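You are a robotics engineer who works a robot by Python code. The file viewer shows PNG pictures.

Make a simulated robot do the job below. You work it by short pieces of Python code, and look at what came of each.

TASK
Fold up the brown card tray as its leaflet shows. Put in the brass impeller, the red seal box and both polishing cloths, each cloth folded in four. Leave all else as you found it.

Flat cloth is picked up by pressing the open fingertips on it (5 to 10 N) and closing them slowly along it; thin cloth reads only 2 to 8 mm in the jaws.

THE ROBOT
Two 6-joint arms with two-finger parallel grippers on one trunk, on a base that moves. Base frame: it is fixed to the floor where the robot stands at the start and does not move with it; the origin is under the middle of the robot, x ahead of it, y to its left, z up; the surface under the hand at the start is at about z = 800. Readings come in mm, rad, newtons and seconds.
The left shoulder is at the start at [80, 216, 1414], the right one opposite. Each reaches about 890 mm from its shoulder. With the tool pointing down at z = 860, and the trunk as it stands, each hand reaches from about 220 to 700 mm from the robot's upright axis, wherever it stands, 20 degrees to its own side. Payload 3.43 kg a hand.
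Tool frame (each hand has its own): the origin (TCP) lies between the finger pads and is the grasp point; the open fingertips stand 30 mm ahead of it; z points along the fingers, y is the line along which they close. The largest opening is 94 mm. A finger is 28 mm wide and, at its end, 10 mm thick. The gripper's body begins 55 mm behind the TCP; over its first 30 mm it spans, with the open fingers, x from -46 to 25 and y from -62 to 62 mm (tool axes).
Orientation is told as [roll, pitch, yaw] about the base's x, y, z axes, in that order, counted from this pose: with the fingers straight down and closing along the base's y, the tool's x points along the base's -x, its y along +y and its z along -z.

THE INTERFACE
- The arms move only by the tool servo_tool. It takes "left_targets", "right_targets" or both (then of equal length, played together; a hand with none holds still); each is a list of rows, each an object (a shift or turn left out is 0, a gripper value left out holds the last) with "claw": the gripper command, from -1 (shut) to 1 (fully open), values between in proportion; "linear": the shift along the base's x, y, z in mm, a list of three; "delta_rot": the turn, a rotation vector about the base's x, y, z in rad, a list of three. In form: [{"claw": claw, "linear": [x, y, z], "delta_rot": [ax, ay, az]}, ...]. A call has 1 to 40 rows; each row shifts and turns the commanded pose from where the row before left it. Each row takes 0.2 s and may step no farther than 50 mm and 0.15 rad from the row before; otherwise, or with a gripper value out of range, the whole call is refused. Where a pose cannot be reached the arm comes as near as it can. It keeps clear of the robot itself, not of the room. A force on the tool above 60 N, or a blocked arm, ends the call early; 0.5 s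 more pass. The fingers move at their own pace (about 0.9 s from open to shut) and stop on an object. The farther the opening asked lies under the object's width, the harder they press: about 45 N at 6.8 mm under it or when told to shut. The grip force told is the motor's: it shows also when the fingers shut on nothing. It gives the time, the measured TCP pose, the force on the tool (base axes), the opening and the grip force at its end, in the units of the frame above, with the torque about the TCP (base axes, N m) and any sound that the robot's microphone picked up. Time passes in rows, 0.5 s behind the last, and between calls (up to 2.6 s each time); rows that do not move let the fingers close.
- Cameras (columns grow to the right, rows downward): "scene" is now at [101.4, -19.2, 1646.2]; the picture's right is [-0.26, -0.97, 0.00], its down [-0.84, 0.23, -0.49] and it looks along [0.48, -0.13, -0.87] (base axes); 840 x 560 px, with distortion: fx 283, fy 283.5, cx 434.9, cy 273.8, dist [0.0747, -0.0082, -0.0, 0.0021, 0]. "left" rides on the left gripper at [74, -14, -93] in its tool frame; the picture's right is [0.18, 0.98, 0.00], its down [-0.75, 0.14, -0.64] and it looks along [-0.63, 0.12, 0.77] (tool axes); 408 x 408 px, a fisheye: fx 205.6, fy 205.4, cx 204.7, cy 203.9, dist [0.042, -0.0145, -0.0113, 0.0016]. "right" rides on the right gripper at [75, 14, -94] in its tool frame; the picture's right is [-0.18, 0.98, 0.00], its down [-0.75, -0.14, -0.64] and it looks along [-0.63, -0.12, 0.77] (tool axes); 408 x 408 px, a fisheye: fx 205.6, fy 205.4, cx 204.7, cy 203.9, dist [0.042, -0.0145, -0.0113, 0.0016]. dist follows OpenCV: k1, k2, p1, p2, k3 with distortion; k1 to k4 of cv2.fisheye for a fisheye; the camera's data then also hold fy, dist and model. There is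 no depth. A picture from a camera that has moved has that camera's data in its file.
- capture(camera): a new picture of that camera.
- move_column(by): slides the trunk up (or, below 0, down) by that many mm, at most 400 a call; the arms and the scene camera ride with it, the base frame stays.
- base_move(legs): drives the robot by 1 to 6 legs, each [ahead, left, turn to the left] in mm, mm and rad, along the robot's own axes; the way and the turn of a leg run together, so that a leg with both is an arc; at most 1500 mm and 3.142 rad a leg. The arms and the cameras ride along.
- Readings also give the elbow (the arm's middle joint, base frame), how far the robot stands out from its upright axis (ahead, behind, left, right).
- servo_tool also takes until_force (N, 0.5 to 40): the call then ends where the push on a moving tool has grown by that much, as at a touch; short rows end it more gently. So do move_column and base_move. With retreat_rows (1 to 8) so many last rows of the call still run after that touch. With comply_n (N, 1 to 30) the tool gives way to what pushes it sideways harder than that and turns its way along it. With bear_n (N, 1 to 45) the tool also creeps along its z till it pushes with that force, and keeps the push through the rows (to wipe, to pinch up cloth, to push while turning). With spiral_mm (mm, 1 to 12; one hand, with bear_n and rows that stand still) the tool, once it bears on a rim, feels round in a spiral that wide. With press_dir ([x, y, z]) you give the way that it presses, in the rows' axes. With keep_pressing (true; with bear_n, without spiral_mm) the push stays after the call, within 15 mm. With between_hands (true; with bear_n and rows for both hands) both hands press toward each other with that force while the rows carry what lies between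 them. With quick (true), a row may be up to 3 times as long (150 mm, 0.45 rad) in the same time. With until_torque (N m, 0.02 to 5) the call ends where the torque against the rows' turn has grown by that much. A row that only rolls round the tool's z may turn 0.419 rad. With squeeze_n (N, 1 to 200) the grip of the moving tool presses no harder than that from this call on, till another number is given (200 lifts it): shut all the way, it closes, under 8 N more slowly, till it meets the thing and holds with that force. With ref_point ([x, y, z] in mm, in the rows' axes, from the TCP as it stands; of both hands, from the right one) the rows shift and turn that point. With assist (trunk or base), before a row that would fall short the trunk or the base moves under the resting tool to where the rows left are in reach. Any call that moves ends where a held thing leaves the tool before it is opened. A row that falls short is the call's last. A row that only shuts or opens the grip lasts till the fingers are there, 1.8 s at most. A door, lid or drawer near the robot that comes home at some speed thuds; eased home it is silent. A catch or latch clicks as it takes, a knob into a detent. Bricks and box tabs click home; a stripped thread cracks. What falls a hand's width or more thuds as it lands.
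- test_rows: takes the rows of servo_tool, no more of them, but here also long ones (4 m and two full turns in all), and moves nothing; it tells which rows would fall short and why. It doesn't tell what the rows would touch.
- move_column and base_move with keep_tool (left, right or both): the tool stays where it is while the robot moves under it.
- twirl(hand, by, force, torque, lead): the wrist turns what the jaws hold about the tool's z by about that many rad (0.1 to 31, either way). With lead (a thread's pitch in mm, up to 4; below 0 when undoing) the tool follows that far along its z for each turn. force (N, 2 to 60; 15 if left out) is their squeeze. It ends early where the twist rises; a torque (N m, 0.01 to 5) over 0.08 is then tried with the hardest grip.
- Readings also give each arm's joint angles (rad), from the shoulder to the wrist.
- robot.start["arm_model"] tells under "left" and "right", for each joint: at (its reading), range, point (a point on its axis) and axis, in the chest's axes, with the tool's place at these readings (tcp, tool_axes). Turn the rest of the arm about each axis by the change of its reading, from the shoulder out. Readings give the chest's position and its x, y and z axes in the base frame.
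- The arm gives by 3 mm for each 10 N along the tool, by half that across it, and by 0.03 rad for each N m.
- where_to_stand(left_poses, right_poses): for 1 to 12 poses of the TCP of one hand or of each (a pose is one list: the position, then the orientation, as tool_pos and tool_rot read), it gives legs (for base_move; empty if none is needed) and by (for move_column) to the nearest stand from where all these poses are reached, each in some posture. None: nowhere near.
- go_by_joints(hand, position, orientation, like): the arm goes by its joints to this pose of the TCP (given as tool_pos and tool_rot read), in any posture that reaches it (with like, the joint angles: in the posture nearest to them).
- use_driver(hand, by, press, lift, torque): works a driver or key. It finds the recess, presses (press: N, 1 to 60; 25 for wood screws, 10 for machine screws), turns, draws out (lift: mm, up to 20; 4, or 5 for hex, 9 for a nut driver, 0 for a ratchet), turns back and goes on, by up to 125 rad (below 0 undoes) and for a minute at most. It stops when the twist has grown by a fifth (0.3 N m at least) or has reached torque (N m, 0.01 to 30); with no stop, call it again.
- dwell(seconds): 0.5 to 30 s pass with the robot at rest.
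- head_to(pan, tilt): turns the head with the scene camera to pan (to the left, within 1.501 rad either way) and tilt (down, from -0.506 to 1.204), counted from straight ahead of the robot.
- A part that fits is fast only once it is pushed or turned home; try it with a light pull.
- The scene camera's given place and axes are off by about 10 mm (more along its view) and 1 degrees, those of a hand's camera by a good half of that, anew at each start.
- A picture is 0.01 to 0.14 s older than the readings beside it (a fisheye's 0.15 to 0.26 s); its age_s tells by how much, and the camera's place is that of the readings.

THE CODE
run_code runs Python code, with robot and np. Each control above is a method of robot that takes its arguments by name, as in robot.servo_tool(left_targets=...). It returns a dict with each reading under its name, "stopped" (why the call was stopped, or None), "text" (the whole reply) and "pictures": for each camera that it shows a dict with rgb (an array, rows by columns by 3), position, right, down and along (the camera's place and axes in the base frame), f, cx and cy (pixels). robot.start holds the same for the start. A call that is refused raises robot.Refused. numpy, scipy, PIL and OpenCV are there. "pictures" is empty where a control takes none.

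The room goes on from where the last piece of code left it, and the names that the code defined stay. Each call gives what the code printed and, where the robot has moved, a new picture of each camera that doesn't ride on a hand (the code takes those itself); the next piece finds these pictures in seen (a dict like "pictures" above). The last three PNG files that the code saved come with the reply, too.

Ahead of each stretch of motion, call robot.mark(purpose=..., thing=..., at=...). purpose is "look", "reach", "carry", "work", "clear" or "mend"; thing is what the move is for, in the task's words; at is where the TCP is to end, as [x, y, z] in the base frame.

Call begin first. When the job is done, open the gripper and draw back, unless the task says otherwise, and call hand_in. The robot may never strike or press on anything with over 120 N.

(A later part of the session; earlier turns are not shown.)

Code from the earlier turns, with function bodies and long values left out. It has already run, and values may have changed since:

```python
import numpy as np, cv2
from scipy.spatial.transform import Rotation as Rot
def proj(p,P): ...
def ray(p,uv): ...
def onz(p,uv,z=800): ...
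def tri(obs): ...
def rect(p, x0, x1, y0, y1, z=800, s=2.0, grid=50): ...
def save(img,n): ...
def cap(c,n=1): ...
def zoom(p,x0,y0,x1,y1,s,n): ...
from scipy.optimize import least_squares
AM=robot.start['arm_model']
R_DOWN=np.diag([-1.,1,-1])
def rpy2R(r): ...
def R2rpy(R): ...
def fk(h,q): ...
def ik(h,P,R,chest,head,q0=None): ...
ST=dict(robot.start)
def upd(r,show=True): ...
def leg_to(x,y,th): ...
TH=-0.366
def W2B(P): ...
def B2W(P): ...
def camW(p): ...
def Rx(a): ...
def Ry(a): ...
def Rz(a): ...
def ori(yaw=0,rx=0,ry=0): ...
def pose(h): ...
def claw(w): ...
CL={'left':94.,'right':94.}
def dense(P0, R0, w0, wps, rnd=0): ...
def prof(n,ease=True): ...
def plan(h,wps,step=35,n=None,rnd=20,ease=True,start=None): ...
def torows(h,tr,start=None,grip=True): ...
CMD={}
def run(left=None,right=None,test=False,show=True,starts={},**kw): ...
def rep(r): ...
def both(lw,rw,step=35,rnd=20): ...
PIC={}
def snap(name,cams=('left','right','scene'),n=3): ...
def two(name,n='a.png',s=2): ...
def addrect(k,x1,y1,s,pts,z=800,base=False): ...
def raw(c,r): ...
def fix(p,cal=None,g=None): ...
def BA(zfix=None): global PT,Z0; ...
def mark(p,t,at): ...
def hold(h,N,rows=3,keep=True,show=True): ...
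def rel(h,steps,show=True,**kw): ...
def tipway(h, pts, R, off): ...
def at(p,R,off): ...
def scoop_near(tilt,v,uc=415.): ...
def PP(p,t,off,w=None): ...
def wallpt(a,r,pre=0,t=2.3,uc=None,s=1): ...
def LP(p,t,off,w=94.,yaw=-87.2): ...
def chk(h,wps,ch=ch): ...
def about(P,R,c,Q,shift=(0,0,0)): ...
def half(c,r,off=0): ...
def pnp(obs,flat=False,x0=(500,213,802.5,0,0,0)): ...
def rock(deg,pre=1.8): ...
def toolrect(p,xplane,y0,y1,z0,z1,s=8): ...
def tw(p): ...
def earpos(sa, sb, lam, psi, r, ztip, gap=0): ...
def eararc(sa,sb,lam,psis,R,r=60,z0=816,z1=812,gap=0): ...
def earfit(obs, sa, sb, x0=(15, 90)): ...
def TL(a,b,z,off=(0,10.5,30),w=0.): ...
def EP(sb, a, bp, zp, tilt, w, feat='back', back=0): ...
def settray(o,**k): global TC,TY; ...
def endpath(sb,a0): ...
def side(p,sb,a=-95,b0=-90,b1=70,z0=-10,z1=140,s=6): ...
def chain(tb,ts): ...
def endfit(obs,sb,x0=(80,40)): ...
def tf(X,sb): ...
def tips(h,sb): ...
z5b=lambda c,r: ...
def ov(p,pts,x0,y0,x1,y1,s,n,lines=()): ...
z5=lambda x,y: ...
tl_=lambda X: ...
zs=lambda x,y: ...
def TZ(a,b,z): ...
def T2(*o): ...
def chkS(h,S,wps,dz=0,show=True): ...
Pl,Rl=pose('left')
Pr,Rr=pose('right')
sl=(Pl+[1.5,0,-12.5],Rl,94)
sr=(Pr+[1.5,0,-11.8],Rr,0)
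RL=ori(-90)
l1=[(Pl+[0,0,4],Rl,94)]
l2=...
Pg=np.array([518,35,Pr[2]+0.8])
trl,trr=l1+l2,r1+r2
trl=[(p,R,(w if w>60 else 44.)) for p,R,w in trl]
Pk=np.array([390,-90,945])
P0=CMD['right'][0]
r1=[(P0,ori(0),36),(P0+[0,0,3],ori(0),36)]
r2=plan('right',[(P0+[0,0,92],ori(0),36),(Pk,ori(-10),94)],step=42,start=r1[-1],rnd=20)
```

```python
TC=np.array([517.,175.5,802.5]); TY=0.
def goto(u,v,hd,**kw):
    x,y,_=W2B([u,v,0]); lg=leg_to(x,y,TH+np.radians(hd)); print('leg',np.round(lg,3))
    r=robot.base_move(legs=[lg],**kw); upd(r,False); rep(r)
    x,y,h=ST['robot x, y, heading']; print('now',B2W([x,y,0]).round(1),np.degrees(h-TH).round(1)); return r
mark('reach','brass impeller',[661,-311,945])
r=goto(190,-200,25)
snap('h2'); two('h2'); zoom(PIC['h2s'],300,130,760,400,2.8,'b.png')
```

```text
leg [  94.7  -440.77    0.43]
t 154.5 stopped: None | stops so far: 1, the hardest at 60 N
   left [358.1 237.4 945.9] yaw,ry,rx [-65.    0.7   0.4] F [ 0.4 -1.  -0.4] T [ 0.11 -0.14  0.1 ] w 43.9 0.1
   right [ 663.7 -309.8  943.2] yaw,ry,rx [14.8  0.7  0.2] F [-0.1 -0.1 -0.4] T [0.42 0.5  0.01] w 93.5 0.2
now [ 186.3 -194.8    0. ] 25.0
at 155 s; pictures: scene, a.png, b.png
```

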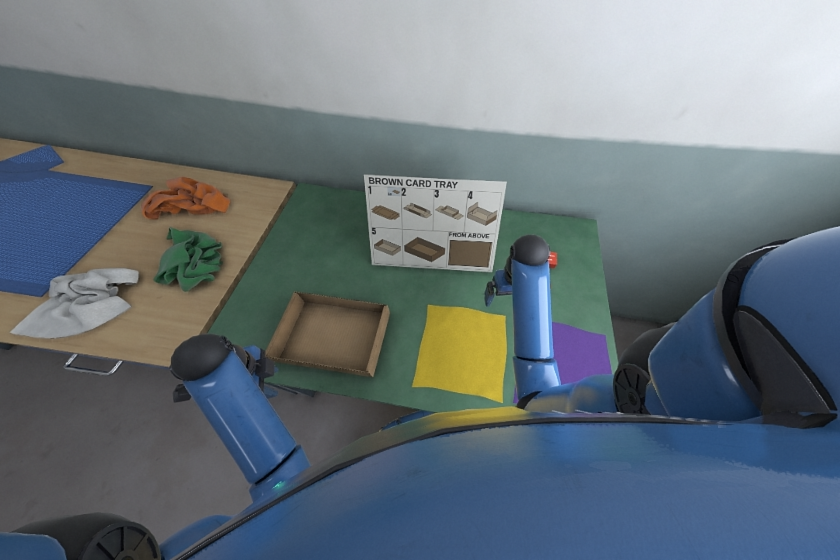

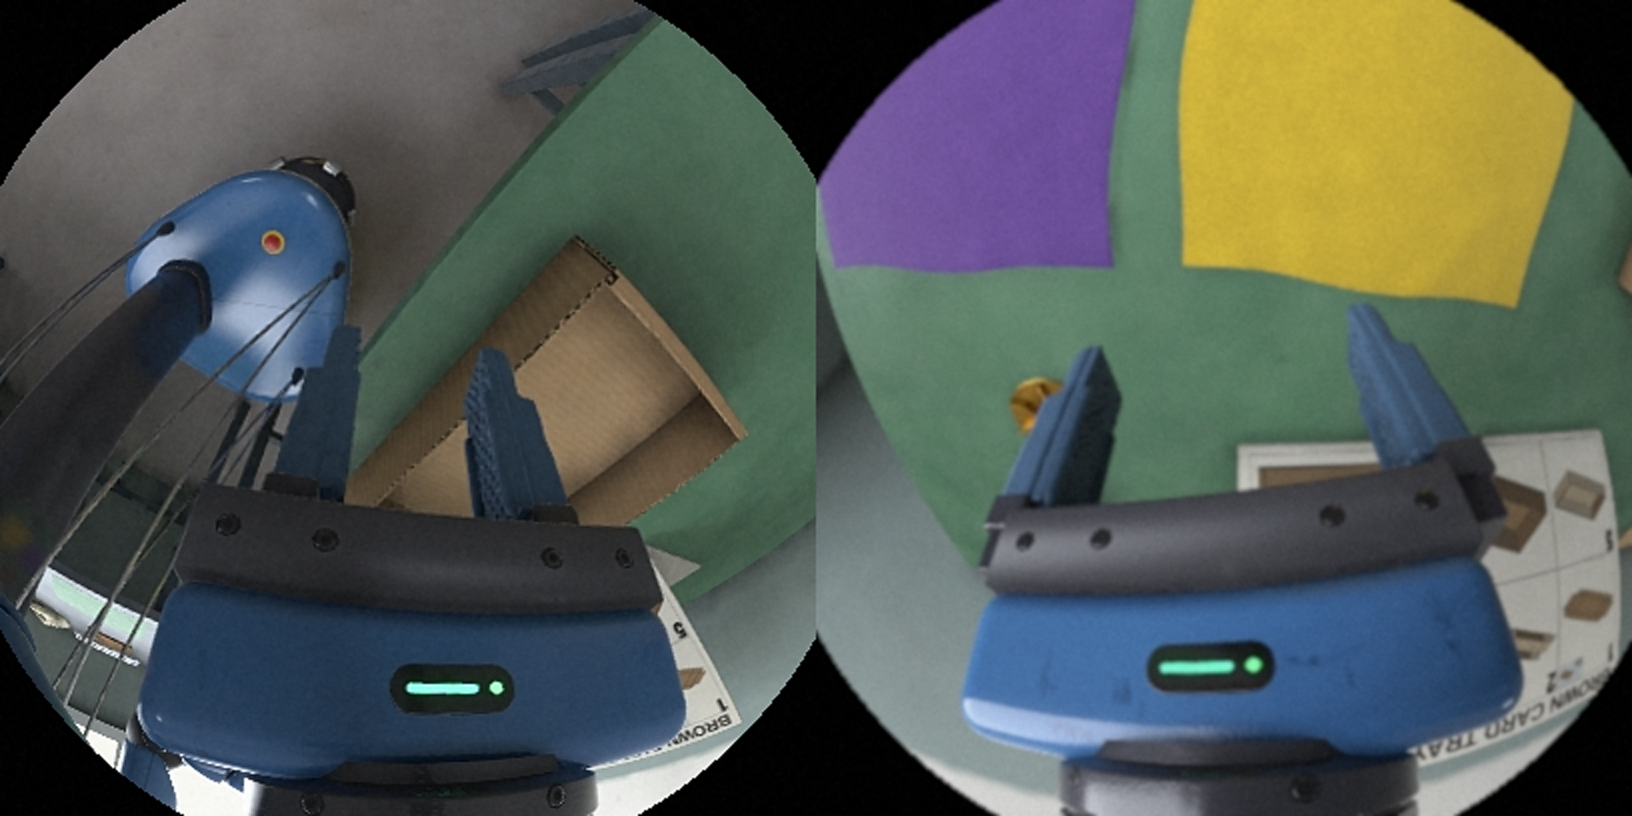

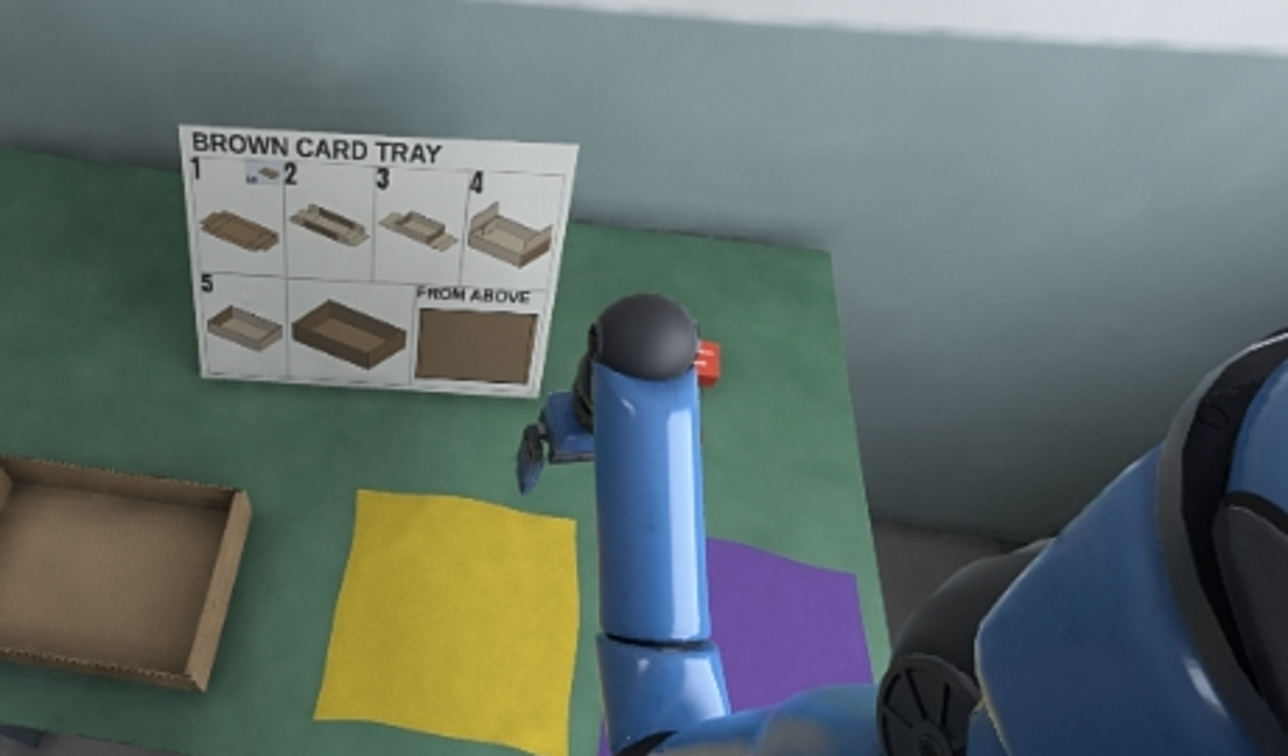

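```python
q=fix(PIC['h2r'])
for nm,c in dict(yFR=(1184,265),yFL=(1517,307),pFL=(1113,267),pFR=(836,267),imp=(1040,405),leafR=(1238,445)).items(): print(nm,onz(q,half(*c,816),801).round(1))
q=fix(PIC['h2l'])
for nm,c,z in [('trayFL top',(745,436),866),('trayNL top',(617,272),866),('trayNL foot',(577,237),801)]: print(nm,onz(q,half(*c),z).round(1))
wp=[(np.array([720,-400,935]),ori(8),94),(np.array([785,-432,900]),ori(0),94)]
tr=plan('right',wp,step=40,rnd=30); print(len(tr),run(right=tr,test=True))
mark('reach','brass impeller',[790,-432,832])
r=run(right=tr); snap('h3',n=4); zoom(PIC['h3r'],100,60,320,260,5,'a.png')
```

```text
yFR [[ 668.7 -336.   801. ]]
yFL [[667.2 -83.1 801. ]]
pFL [[ 671.6 -381.7  801. ]]
pFR [[ 655.2 -630.3  801. ]]
imp [[ 790.7 -454.1  801. ]]
leafR [[ 824.2 -286.9  801. ]]
trayFL top [[617.8 316.6 866. ]]
trayNL top [[423.9 317.9 866. ]]
trayNL foot [[426.1 318.4 801. ]]
6 every row is in reach
t 156.2 stopped: None | right joints allow a turn about the tool's z of: [3.142, -2.793] / stops so far: 1, the hardest at 60 N
   left [356.1 239.6 945.4] yaw,ry,rx [-65.    0.7   0.2] F [ 0.8 -1.2 -0.1] T [0.12 0.09 0.23] w 43.9 0.0
   right [ 782.7 -430.6  901.5] yaw,ry,rx [-0.   0.2 -0. ] F [-0.1  0.4 -0.6] T [0.2  0.51 0.06] w 93.5 0.1
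at 156 s; pictures: scene, a.png
```

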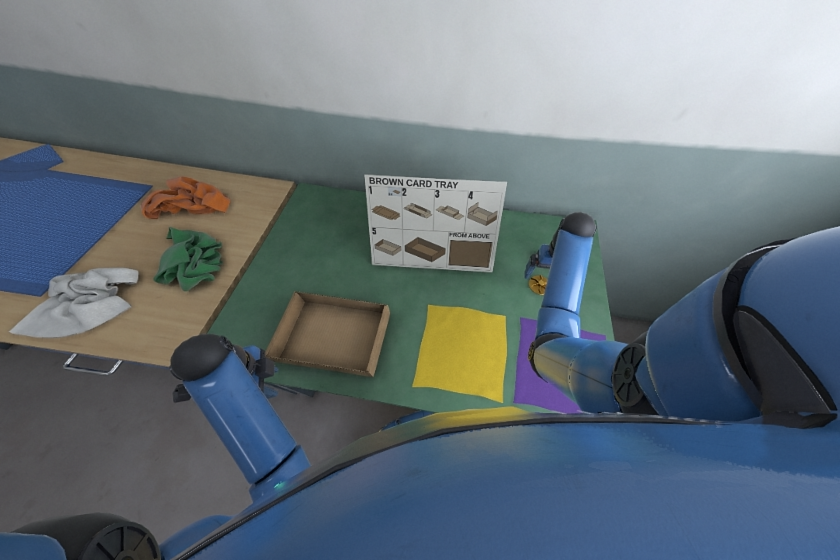

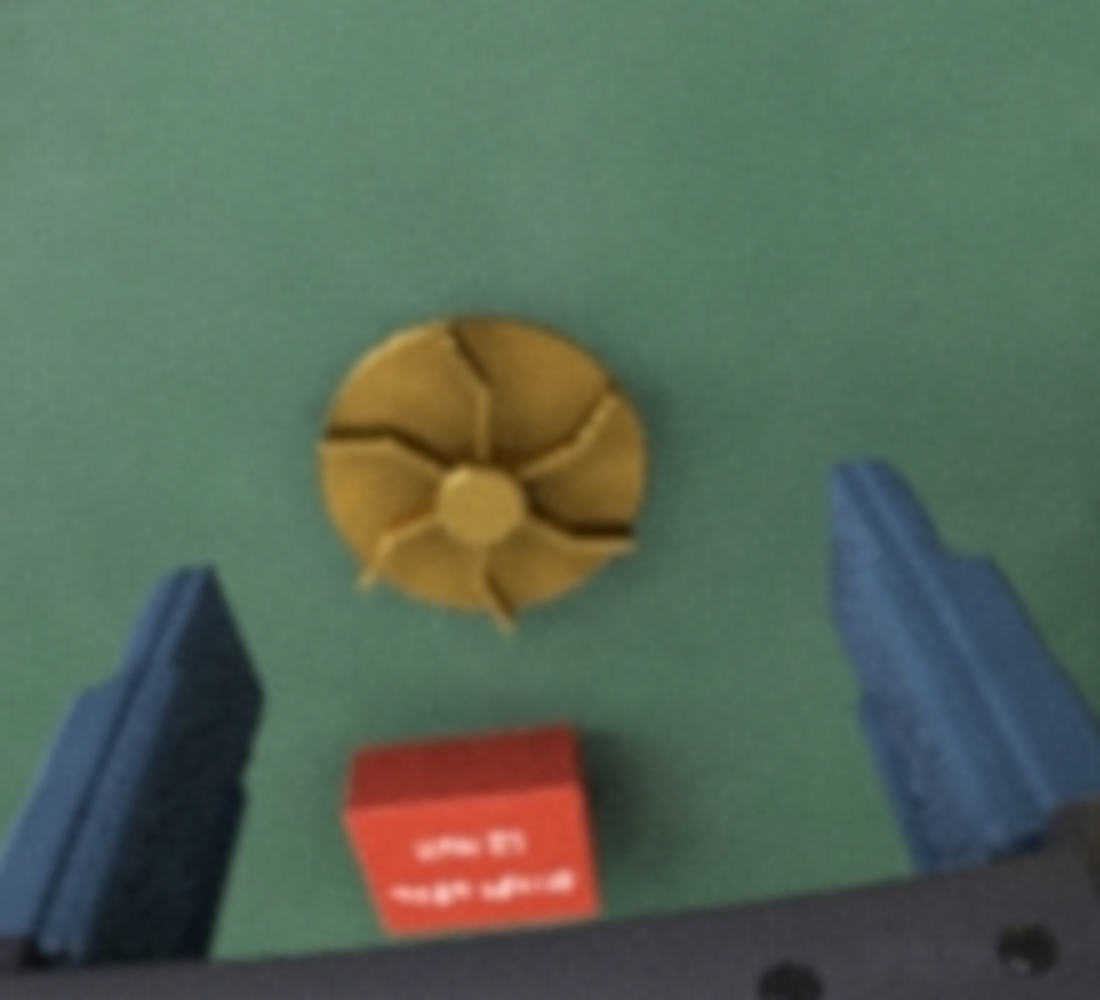

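```python
q=fix(PIC['h3r']); z5=lambda x,y:np.array([100+(x+.5)/5-.5,60+(y+.5)/5-.5])
rim=[(490,315),(400,333),(345,385),(319,460),(335,530),(430,603),(560,585),(630,520),(650,460),(630,395),(560,332)]
for zz in (800,803,806):
    X=np.array([onz(q,z5(*c),zz)[0] for c in rim])[:,:2]
    s=least_squares(lambda x:np.linalg.norm(X-x[:2],axis=1)-x[2],[790,-440,35]); print(zz,s.x.round(1),np.abs(s.fun).max().round(1))
for zz in (815,820,825,830): print('hub',zz,onz(q,z5(482,504),zz).round(1), 'vanes',[onz(q,z5(*c),zz-10)[0][:2].round().tolist() for c in ((365,585),(512,630),(635,545),(612,395),(448,335),(320,440))])
for c in ((357,750),(575,724)): print('foot',onz(q,z5(*c),800).round(1))
for zz in (825,830,835): print('top',zz,[onz(q,z5(*c),zz)[0][:2].round(1).tolist() for c in ((345,812),(582,783),(601,915),(387,937))])
```

```text
800 [ 795.5 -444.2   36.7] 1.4
803 [ 794.1 -443.8   36.2] 1.4
806 [ 792.6 -443.4   35.6] 1.3
hub 815 [[ 795.9 -443.7  815. ]] vanes [[817.0, -476.0], [836.0, -445.0], [818.0, -413.0], [780.0, -413.0], [761.0, -444.0], [779.0, -476.0]]
hub 820 [[ 793.3 -443.1  820. ]] vanes [[814.0, -475.0], [833.0, -444.0], [815.0, -413.0], [778.0, -413.0], [759.0, -443.0], [777.0, -475.0]]
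hub 825 [[ 790.7 -442.4  825. ]] vanes [[811.0, -474.0], [829.0, -444.0], [812.0, -413.0], [776.0, -413.0], [758.0, -443.0], [774.0, -473.0]]
hub 830 [[ 788.1 -441.8  830. ]] vanes [[808.0, -472.0], [826.0, -443.0], [809.0, -413.0], [774.0, -413.0], [756.0, -442.0], [772.0, -472.0]]
foot [[ 870.6 -494.7  800. ]]
foot [[ 872.5 -434.9  800. ]]
top 825 [[869.4, -494.6], [870.5, -434.0], [922.6, -436.0], [921.2, -498.1]]
top 830 [[864.7, -492.5], [865.7, -433.6], [916.4, -435.5], [915.0, -495.9]]
top 835 [[859.9, -490.4], [860.9, -433.1], [910.2, -435.1], [908.9, -493.7]]
at 156 s; pictures: none, as the robot has not moved
```

```python
TC=np.array([520.5,174,802.5])
Gi=np.array([794,-443.7,832.]); Ri=ori(28)
tr=plan('right',[(Gi+[0,0,32],ori(24),94),(Gi,Ri,94)],step=34,rnd=12)
print(len(tr),run(right=tr,test=True))
mark('reach','brass impeller',Gi)
r=run(right=tr+[(Gi,Ri,0.)]*3,squeeze_n=30); snap('h4',cams=('right',)); zoom(PIC['h4r'],60,60,360,260,4,'a.png')
```

```text
6 every row is in reach
t 160.0 stopped: None | left_mean force: [0.26, -1.39, -0.14] / right_mean force: [-0.36, 1.37, 0.99] / right joints allow a turn about the tool's z of: [3.665, -2.269] / stops so far: 1, the hardest at 60 N
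   left [356.  239.6 945.5] yaw,ry,rx [-65.    0.7   0.2] F [ 0.6 -1.2 -0.1] T [0.12 0.07 0.23] w 43.9 0.1
   right [ 794.5 -443.6  831.9] yaw,ry,rx [28.2 -0.1  0.1] F [-2.   1.2  6.3] T [0.31 0.39 0.02] w 70.7 26.2
at 160 s; pictures: scene, a.png
```

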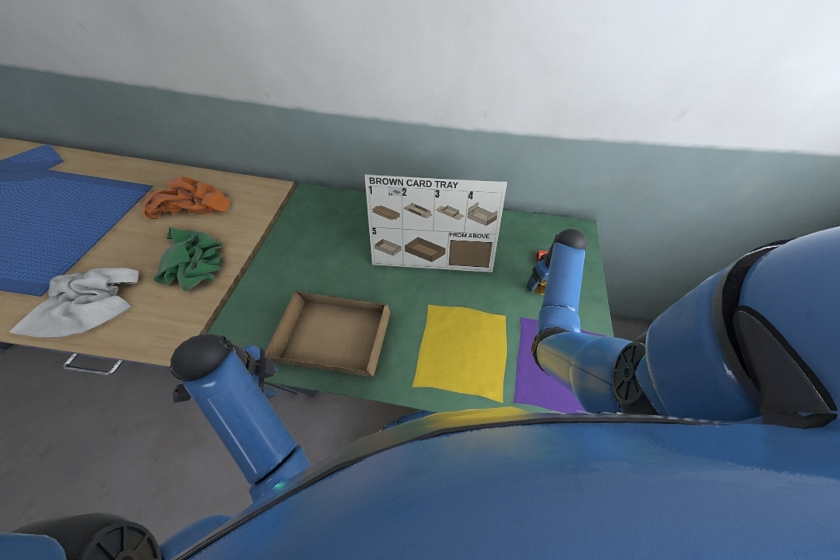

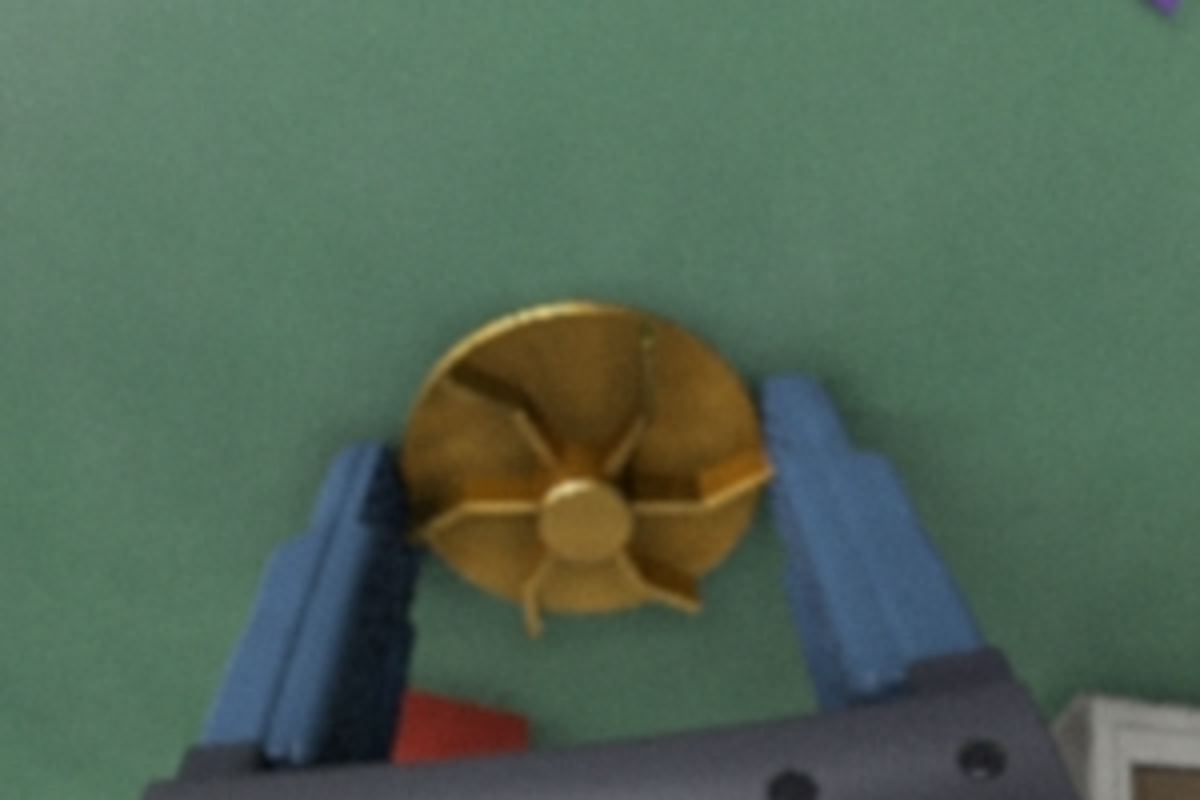

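```python
Ti=np.array([556,84,835.]); R90=ori(90)
tr=plan('right',[(Gi+[-8,3,70],ori(30),0),(np.array([680,-300,925]),ori(48),0),(Ti+[0,0,88],R90,0),(Ti+[0,0,72],R90,0)],step=44,rnd=35,start=CMD['right'])
print(len(tr),run(right=tr,test=True,starts={'right':CMD['right']}))
mark('carry','brass impeller',Ti)
r=run(right=tr,starts={'right':CMD['right']}); snap('h5'); two('h5')
```

```text
17 every row is in reach
t 164.0 stopped: None | right joints allow a turn about the tool's z of: [3.316, -2.443] / stops so far: 1, the hardest at 60 N
   left [356.3 239.6 945.4] yaw,ry,rx [-65.    0.7   0.2] F [ 0.1 -0.7 -0.3] T [ 0.08 -0.08  0.12] w 43.9 0.0
   right [557.1  84.4 905.6] yaw,ry,rx [89.7 -0.   0.1] F [ 1.6 -1.2 -3.2] T [0.39 0.56 0.07] w 70.7 26.7
at 164 s; pictures: scene, a.png
```

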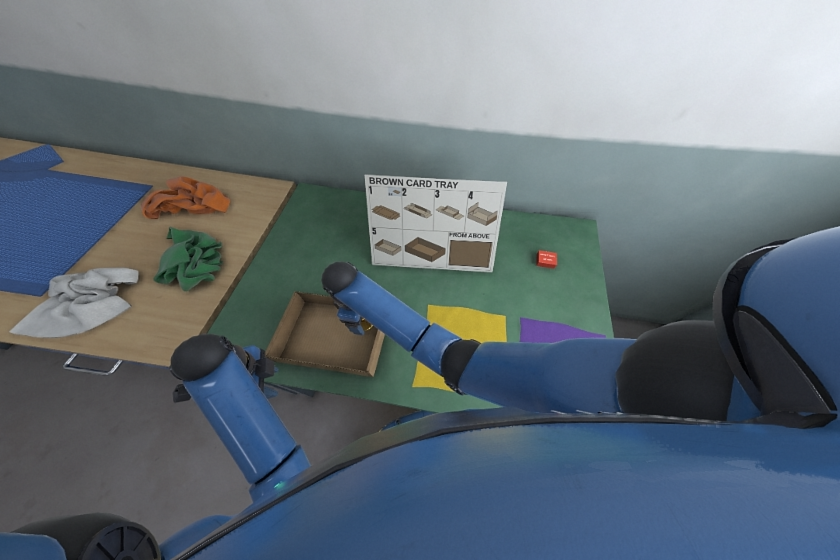

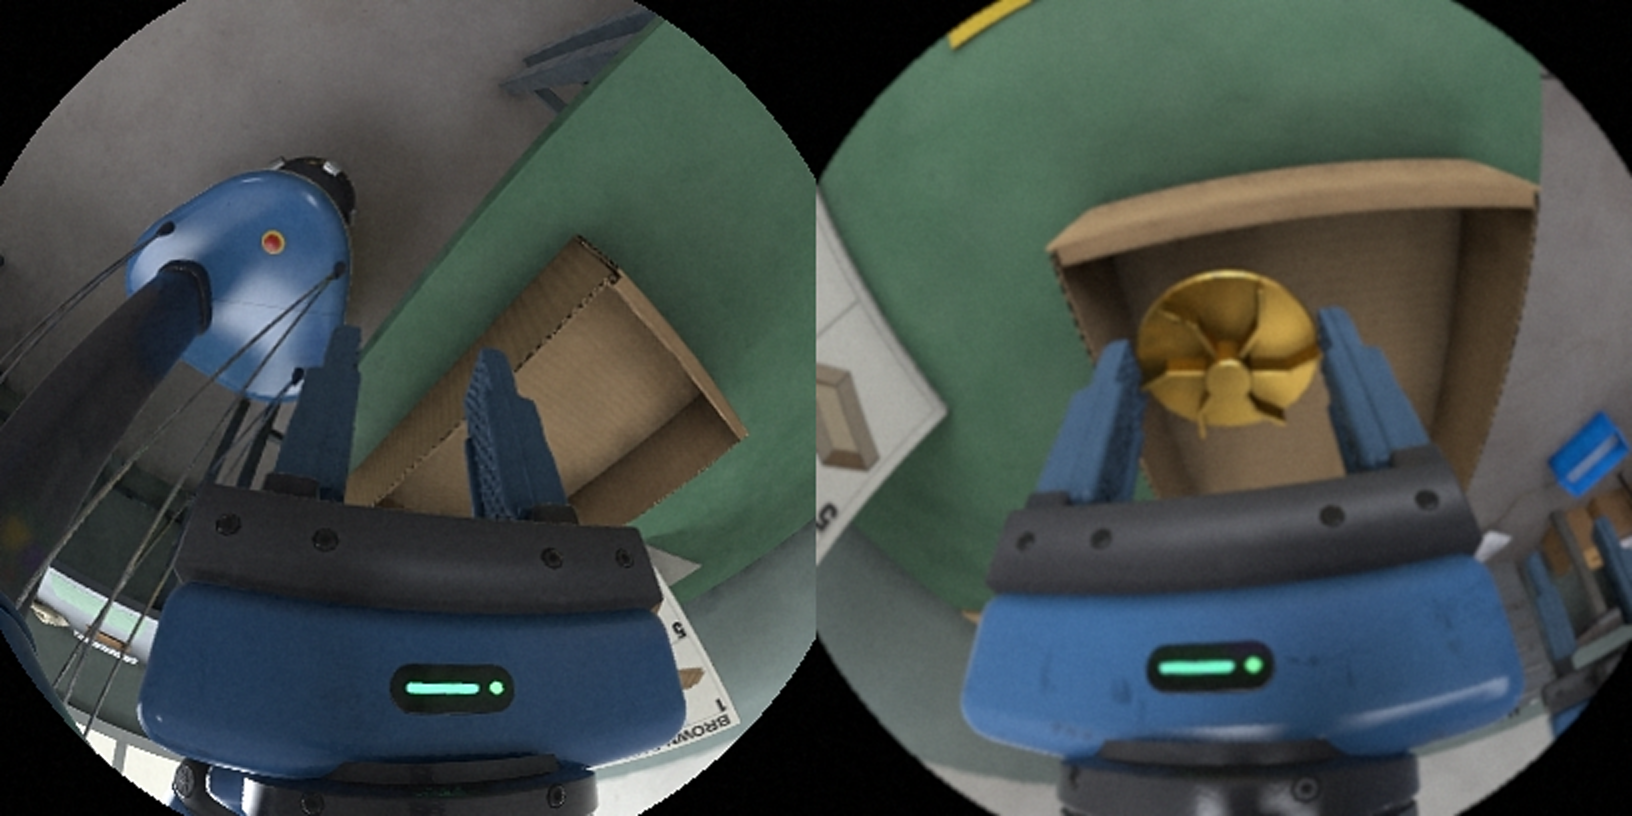

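```python
q=fix(PIC['h5r'])
C={nm:onz(q,half(*c,816),z)[0] for nm,c,z in [('FR top outer',(1046,249),865.5),('NR top outer',(1539,187),865.5),('FR inner',(1062,266),867),('NR inner',(1531,206),867),('far top',(1092,365),863),('FR foot',(1090,208),801),('NR foot',(1468,160),801)]}
for k,v in C.items(): print(k,v.round(1))
```

```text
FR top outer [617.3  29.5 865.5]
NR top outer [420.7  30.3 865.5]
FR inner [612.8  37.5 867. ]
NR inner [425.6  38.3 867. ]
far top [619.7  86.1 863. ]
FR foot [618.  29. 801.]
NR foot [418.3  30.8 801. ]
at 164 s; pictures: none, as the robot has not moved
```

```python
TC=np.array([519.5,174,802.5])
Ti=np.array([554,83,835.])
tr=plan('right',[(Ti+[0,0,1.0],R90,0)],n=4,start=CMD['right'])
tr=[(Ti+[1,0.5,50],R90,0),(Ti+[0,0,24],R90,0),(Ti+[0,0,8],R90,0),(Ti+[0,0,2],R90,0),(Ti+[0,0,-0.5],R90,0)]
r=run(right=tr,starts={'right':CMD['right']})
snap('h6',cams=('right',)); zoom(PIC['h6r'],0,0,408,300,3,'a.png')
```

```text
t 165.3 stopped: None | right joints allow a turn about the tool's z of: [3.316, -2.443] / stops so far: 1, the hardest at 60 N
   left [355.9 239.2 945.7] yaw,ry,rx [-65.    0.7   0.2] F [ 0.2 -0.7 -0.5] T [ 0.09 -0.05  0.17] w 43.9 0.0
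   right [555.7  83.6 834.9] yaw,ry,rx [89.7 -0.   0.1] F [-0.8 -0.7  4.3] T [0.29 0.23 0.06] w 70.7 26.3
at 165 s; pictures: scene, a.png
```

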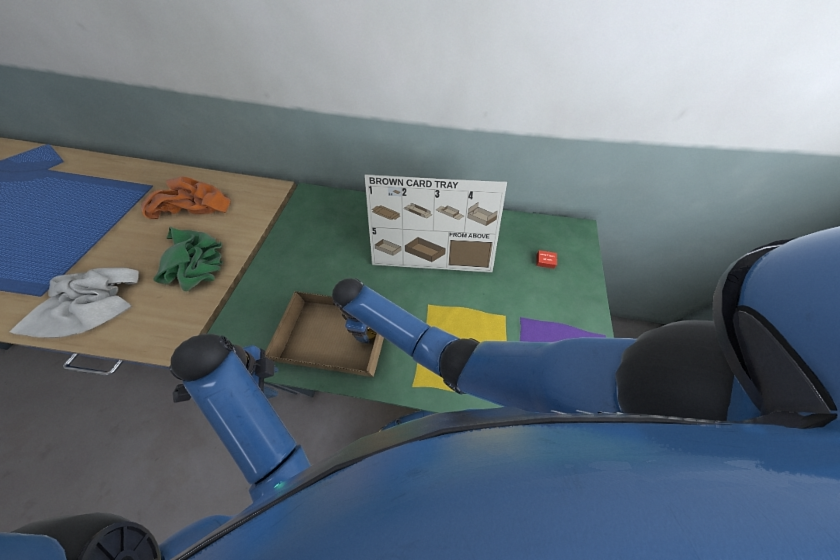

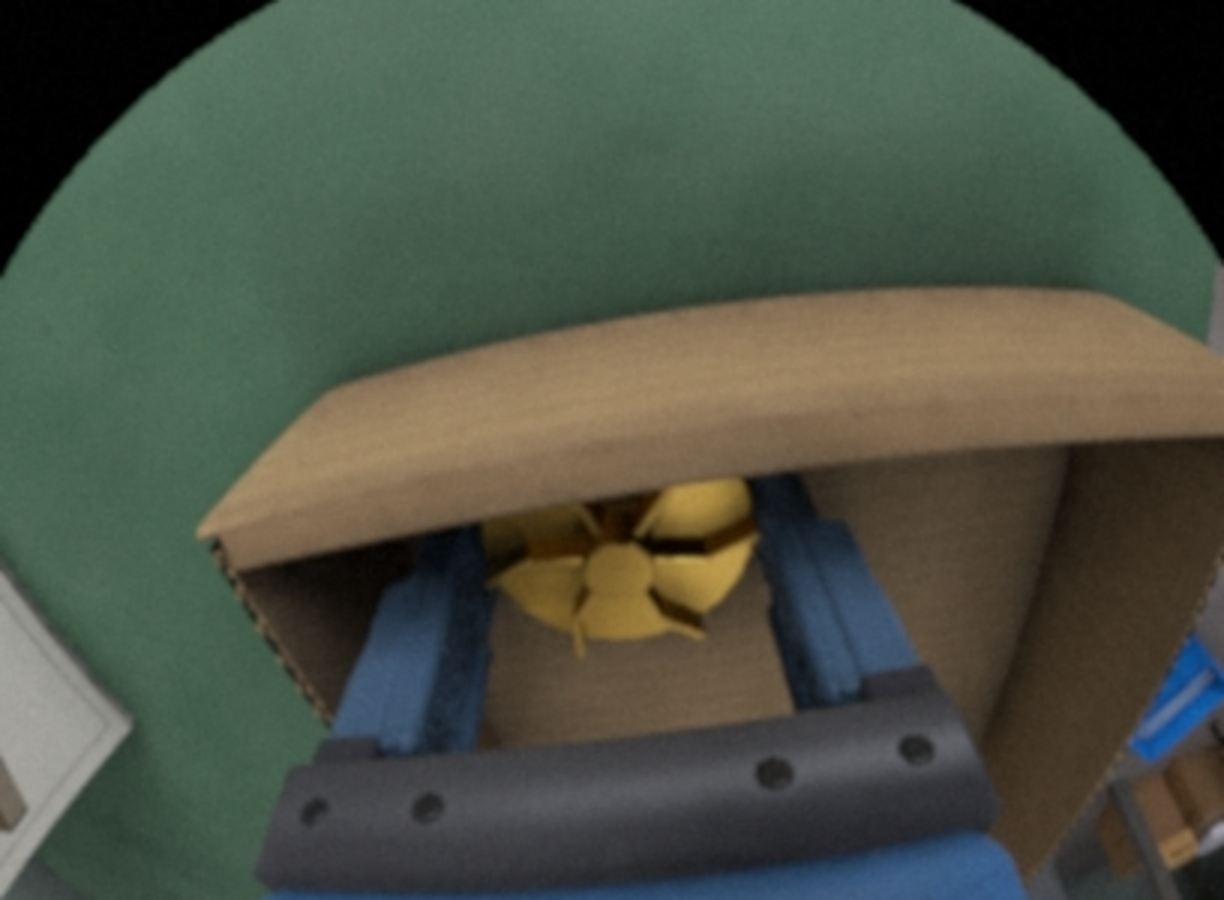

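```python
P0=CMD['right'][0]
Gb=np.array([896.3,-465.8,834.]); Rb=ori(-1.7)
r1=[(P0,R90,80),(P0+[0,0,1],R90,80)]
r2=plan('right',[(P0+[0,0,88],R90,80),(np.array([685,-335,925]),ori(35),90),(Gb+[-25,5,62],ori(2),90),(Gb+[0,0,40],Rb,90),(Gb,Rb,90)],step=44,rnd=28,start=r1[-1])
r2=[(p,R,(80. if w<84 else 90.)) for p,R,w in r2]
for x in r2: print(x[0].round(),end=' ')
print(len(r2),run(right=r1+r2,test=True,starts={'right':CMD['right']}))
```

```text
[554.  83. 855.] [554.  83. 888.] [557.  74. 921.] [569.  35. 923.] [582.  -6. 923.] [594. -46. 923.] [607. -86. 924.] [ 620. -127.  924.] [ 632. -167.  924.] [ 645. -208.  924.] [ 658. -248.  924.] [ 670. -288.  925.] [ 684. -328.  925.] [ 714. -355.  920.] [ 749. -378.  915.] [ 784. -402.  910.] [ 819. -425.  904.] [ 854. -449.  899.] [ 886. -464.  882.] [ 896. -466.  853.] [ 896. -466.  834.] 21 every row is in reach
at 165 s; pictures: scene
```

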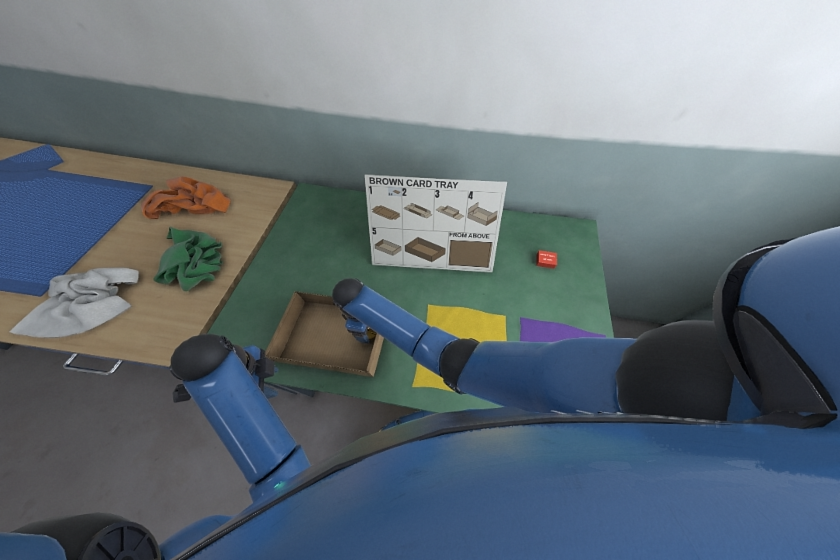

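```python
mark('clear','brass impeller',P0+[0,0,88])
r=run(right=r1+r2[:3],starts={'right':CMD['right']},show=False) if False else None
mark('reach','red seal box',Gb)
r=run(right=r1+r2+[(Gb,Rb,0.)]*3,starts={'right':CMD['right']},squeeze_n=10)
snap('h7'); two('h7')
```

```text
t 175.2 stopped: None | left_mean force: [-0.56, -0.82, -0.06] / right_mean force: [-0.22, -0.47, 0.35] / right joints allow a turn about the tool's z of: [3.142, -2.793] / stops so far: 1, the hardest at 60 N
   left [356.3 239.5 945.4] yaw,ry,rx [-65.    0.7   0.2] F [-0.2 -0.9 -0.1] T [ 0.25 -0.    0.06] w 43.9 0.1
   right [ 897.  -465.2  832.8] yaw,ry,rx [-1.9  0.  -0.1] F [-0.5  0.5 -0.8] T [ 0.09  0.27 -0.06] w 58.9 8.6
at 175 s; pictures: scene, a.png
```

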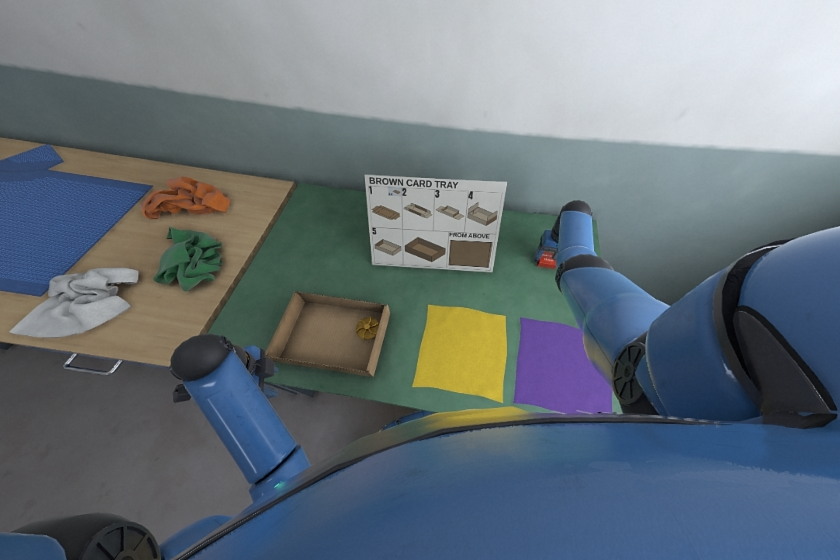

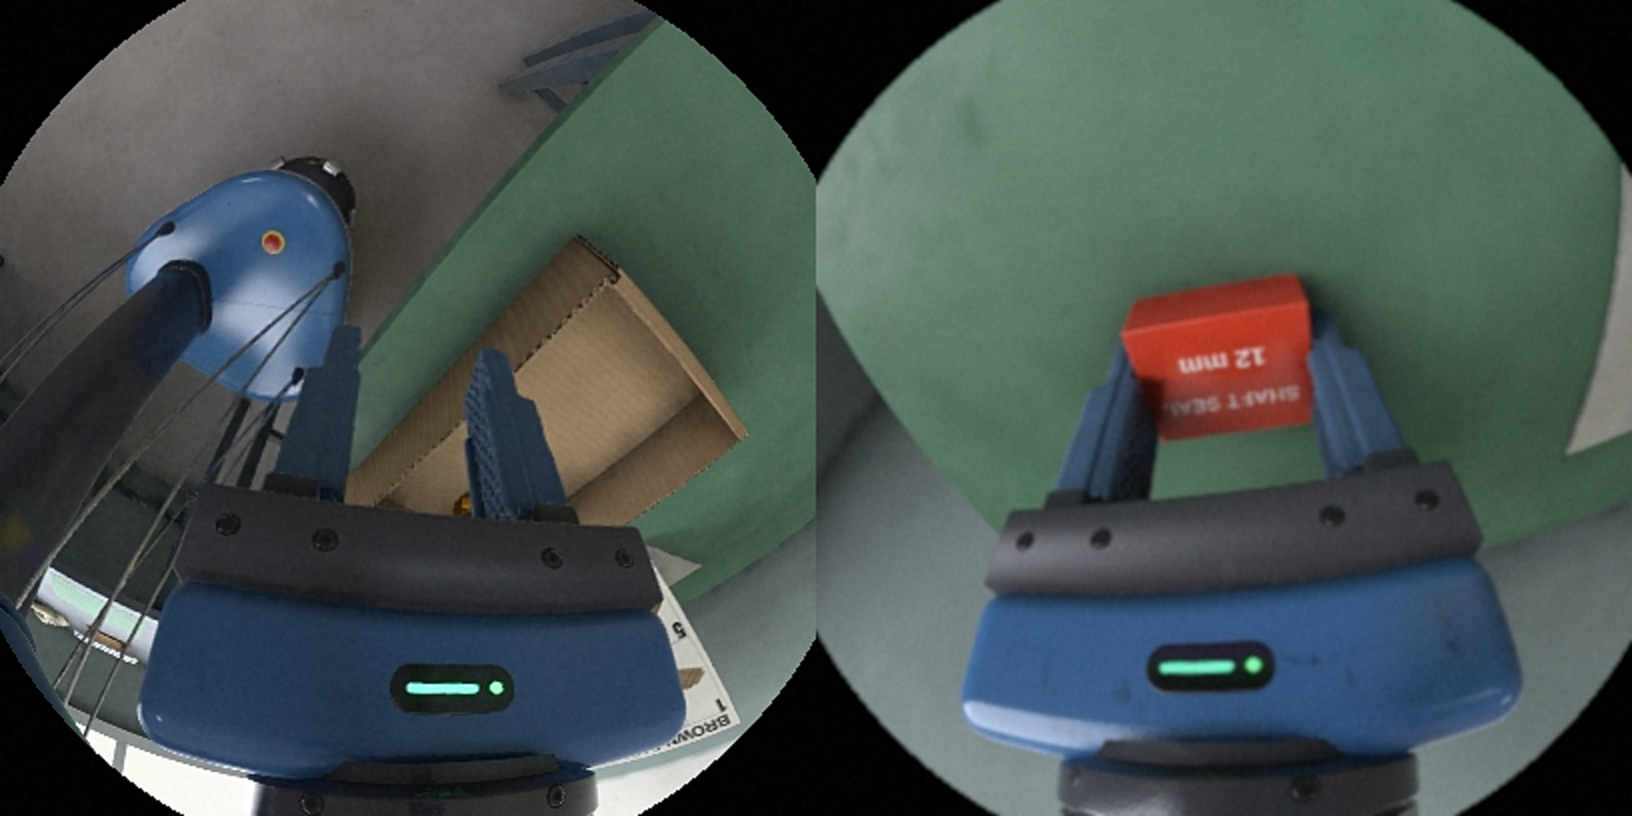

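```python
Tb=np.array([469,91.5,836.]); R0_=ori(0)
tr=plan('right',[(Gb+[-12,3,55],Rb,0),(np.array([690,-345,922]),ori(0),0),(Tb+[8,-22,88],R0_,0),(Tb+[0,0,78],R0_,0),(Tb+[0,0,12],R0_,0)],step=44,rnd=22,start=CMD['right'])+[(Tb+[0,0,3],R0_,0),(Tb,R0_,0)]
for x in tr: print(x[0].round(),end=' ')
print(len(tr),run(right=tr,test=True,starts={'right':CMD['right']}))
```

```text
[ 892. -465.  853.] [ 883. -462.  885.] [ 850. -442.  895.] [ 813. -420.  901.] [ 776. -397.  907.] [ 740. -375.  914.] [ 703. -353.  920.] [ 677. -320.  922.] [ 658. -282.  922.] [ 638. -243.  922.] [ 618. -205.  923.] [ 598. -167.  923.] [ 579. -128.  923.] [559. -90. 923.] [539. -51. 923.] [519. -13. 924.] [499.  26. 924.] [480.  64. 924.] [469.  91. 902.] [469.  92. 867.] [469.  92. 848.] [469.  92. 839.] [469.  92. 836.] 23 every row is in reach
at 175 s; pictures: scene
```

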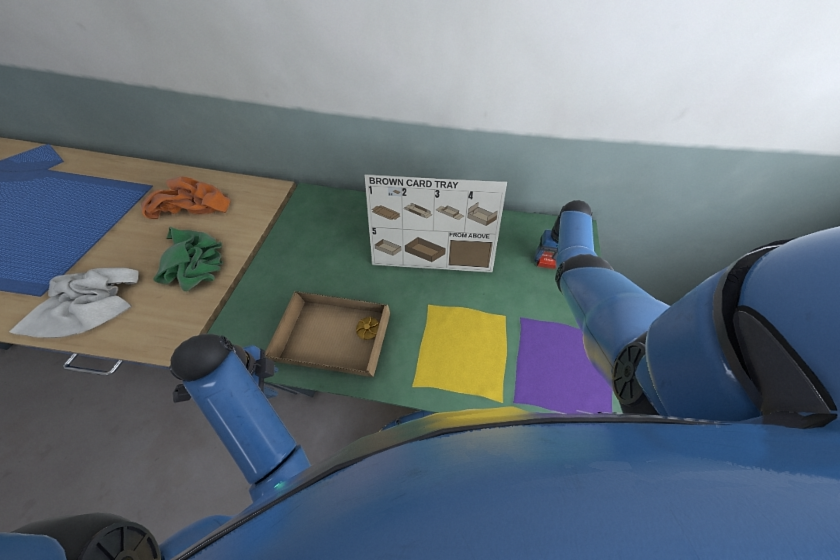

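```python
tr=tr[:18]+[(np.array([470.,89,918]),R0_,0),(np.array([469.,92,896]),R0_,0),(np.array([469.,92,866]),R0_,0),(np.array([469.,91.5,846]),R0_,0),(Tb+[0,0,2.5],R0_,0),(Tb,R0_,0)]
mark('carry','red seal box',Tb)
r=run(right=tr,starts={'right':CMD['right']}); snap('h8'); two('h8')
```

```text
t 180.3 stopped: None | right joints allow a turn about the tool's z of: [1.571, -4.189] / stops so far: 1, the hardest at 60 N
   left [356.2 239.4 945.5] yaw,ry,rx [-65.    0.7   0.2] F [-0.  -0.8 -0.1] T [ 0.22 -0.09  0.13] w 43.9 0.1
   right [470.1  92.4 835.1] yaw,ry,rx [-0.1 -0.1 -0.1] F [-0.6  0.6  0.7] T [0.06 0.14 0.05] w 58.9 9.3
at 180 s; pictures: scene, a.png
```

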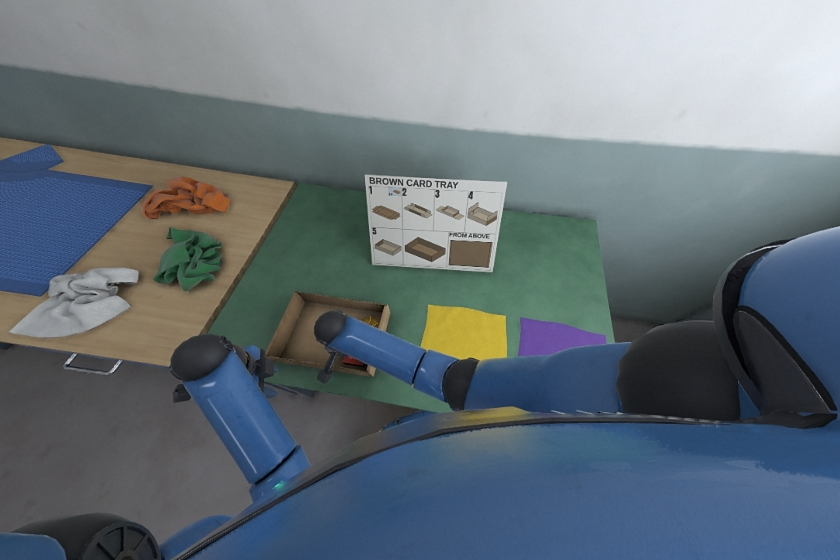

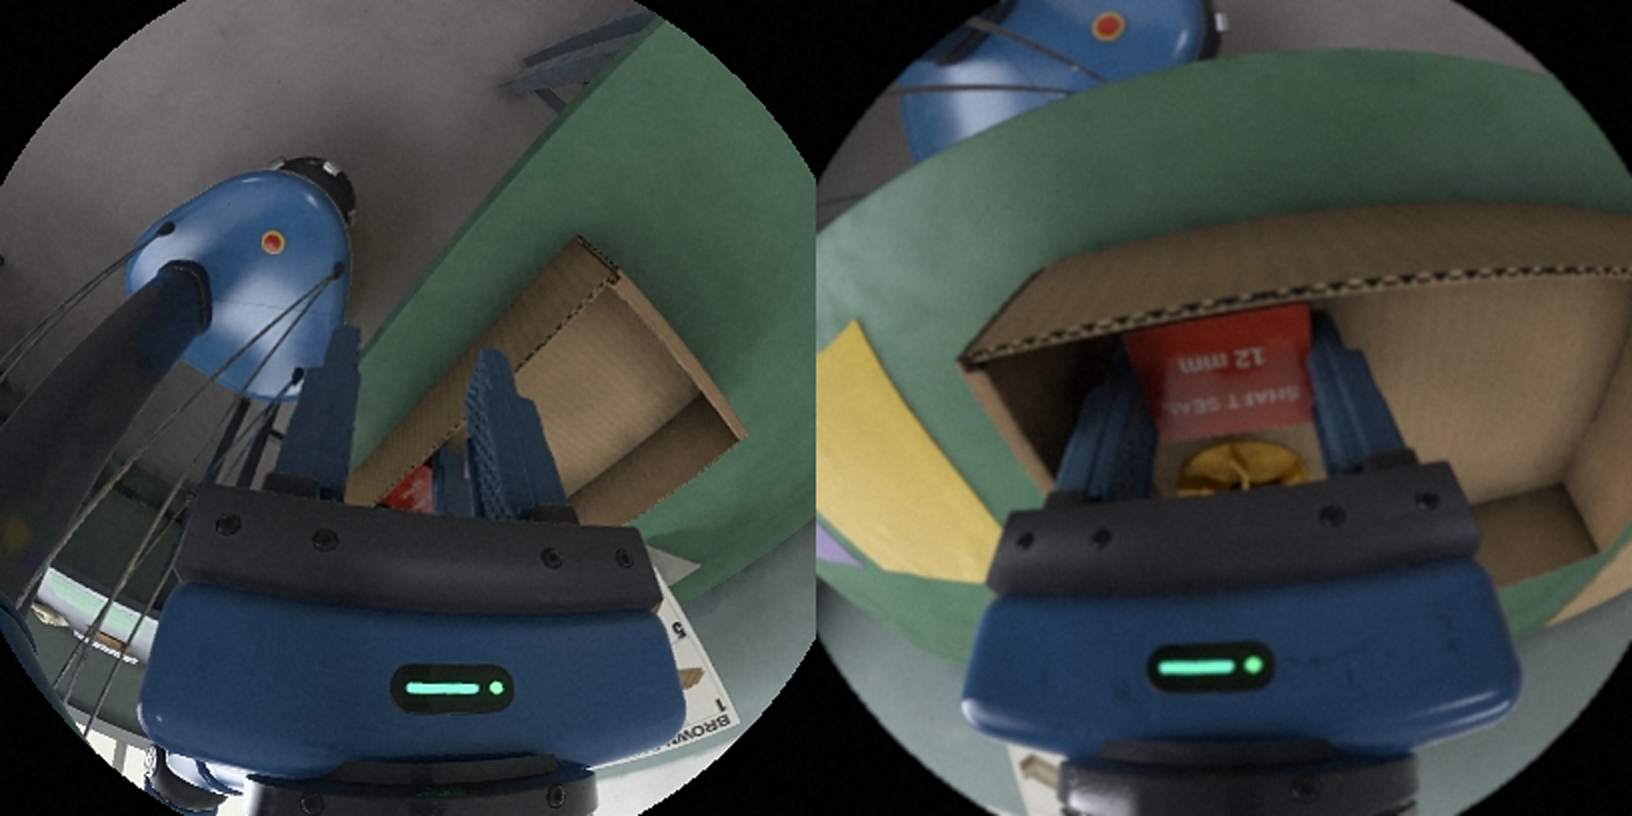

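```python
def stand():
    x,y,h=ST['robot x, y, heading']; return np.r_[B2W([x,y,0])[:2],np.degrees(h-TH)]
def xfer(P,R,Sfrom,Sto):
    Q=Rz(Sto[2]-Sfrom[2]); return Q@(np.array(P,float)-[Sfrom[0],Sfrom[1],0])+[Sto[0],Sto[1],0],Q@R
S2=np.array([60,-270,-10.]); Sn=stand(); print(Sn)
pl=xfer([538,-106,935],ori(-90),S2,Sn); pr=xfer([538,-312,935],ori(90),S2,Sn); print(pl[0],pr[0])
P0=CMD['right'][0]
r1=[(P0,R0_,67),(P0+[0,0,1],R0_,67)]
r2=plan('right',[(P0+[0,0,85],R0_,67),(pr[0],pr[1],44)],step=44,rnd=20,start=r1[-1])
r2=[(p,R,(67. if i<4 else 44.)) for i,(p,R,w) in enumerate(r2)]
Pl,Rl=pose('left')
l2=[(Pl,Rl,44.)]*9+plan('left',[(pl[0],pl[1],44)],n=len(r2)-7)
for x,y in zip(l2,r1+r2): print(x[0].round(),y[0].round(),round(np.linalg.norm((x[0]-y[0])[:2])),Rot.from_matrix(y[1]@R_DOWN.T).as_euler('zyx',degrees=True)[0].round())
print(run(left=l2,right=r1+r2,starts={'right':CMD['right']},test=True))
```

```text
[ 186.84 -194.09   24.75]
[486.09 213.13 935.  ] [603.52  43.87 935.  ]
[356. 239. 945.] [469.  92. 836.] 186 0.0
[356. 239. 945.] [469.  92. 837.] 186 0.0
[356. 239. 945.] [469.  92. 856.] 186 0.0
[356. 239. 945.] [469.  92. 890.] 186 0.0
[356. 239. 945.] [471.  91. 921.] 188 2.0
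[356. 239. 945.] [480.  88. 922.] 196 10.0
[356. 239. 945.] [489.  85. 923.] 204 18.0
[356. 239. 945.] [497.  81. 924.] 212 26.0
[356. 239. 945.] [506.  78. 925.] 220 34.0
[362. 238. 945.] [515.  75. 926.] 223 42.0
[372. 236. 944.] [523.  72. 927.] 223 50.0
[384. 234. 943.] [532.  69. 928.] 221 58.0
[396. 231. 942.] [541.  66. 928.] 219 66.0
[409. 229. 941.] [549.  63. 929.] 217 74.0
[421. 226. 940.] [558.  60. 930.] 215 83.0
[434. 224. 939.] [567.  57. 931.] 213 91.0
[446. 221. 938.] [575.  54. 932.] 212 99.0
[458. 219. 937.] [584.  51. 933.] 210 107.0
[471. 216. 936.] [593.  48. 934.] 208 115.0
[481. 214. 935.] [600.  45. 935.] 207 121.0
[486. 213. 935.] [604.  44. 935.] 206 125.0
every row is in reach
at 180 s; pictures: scene
```

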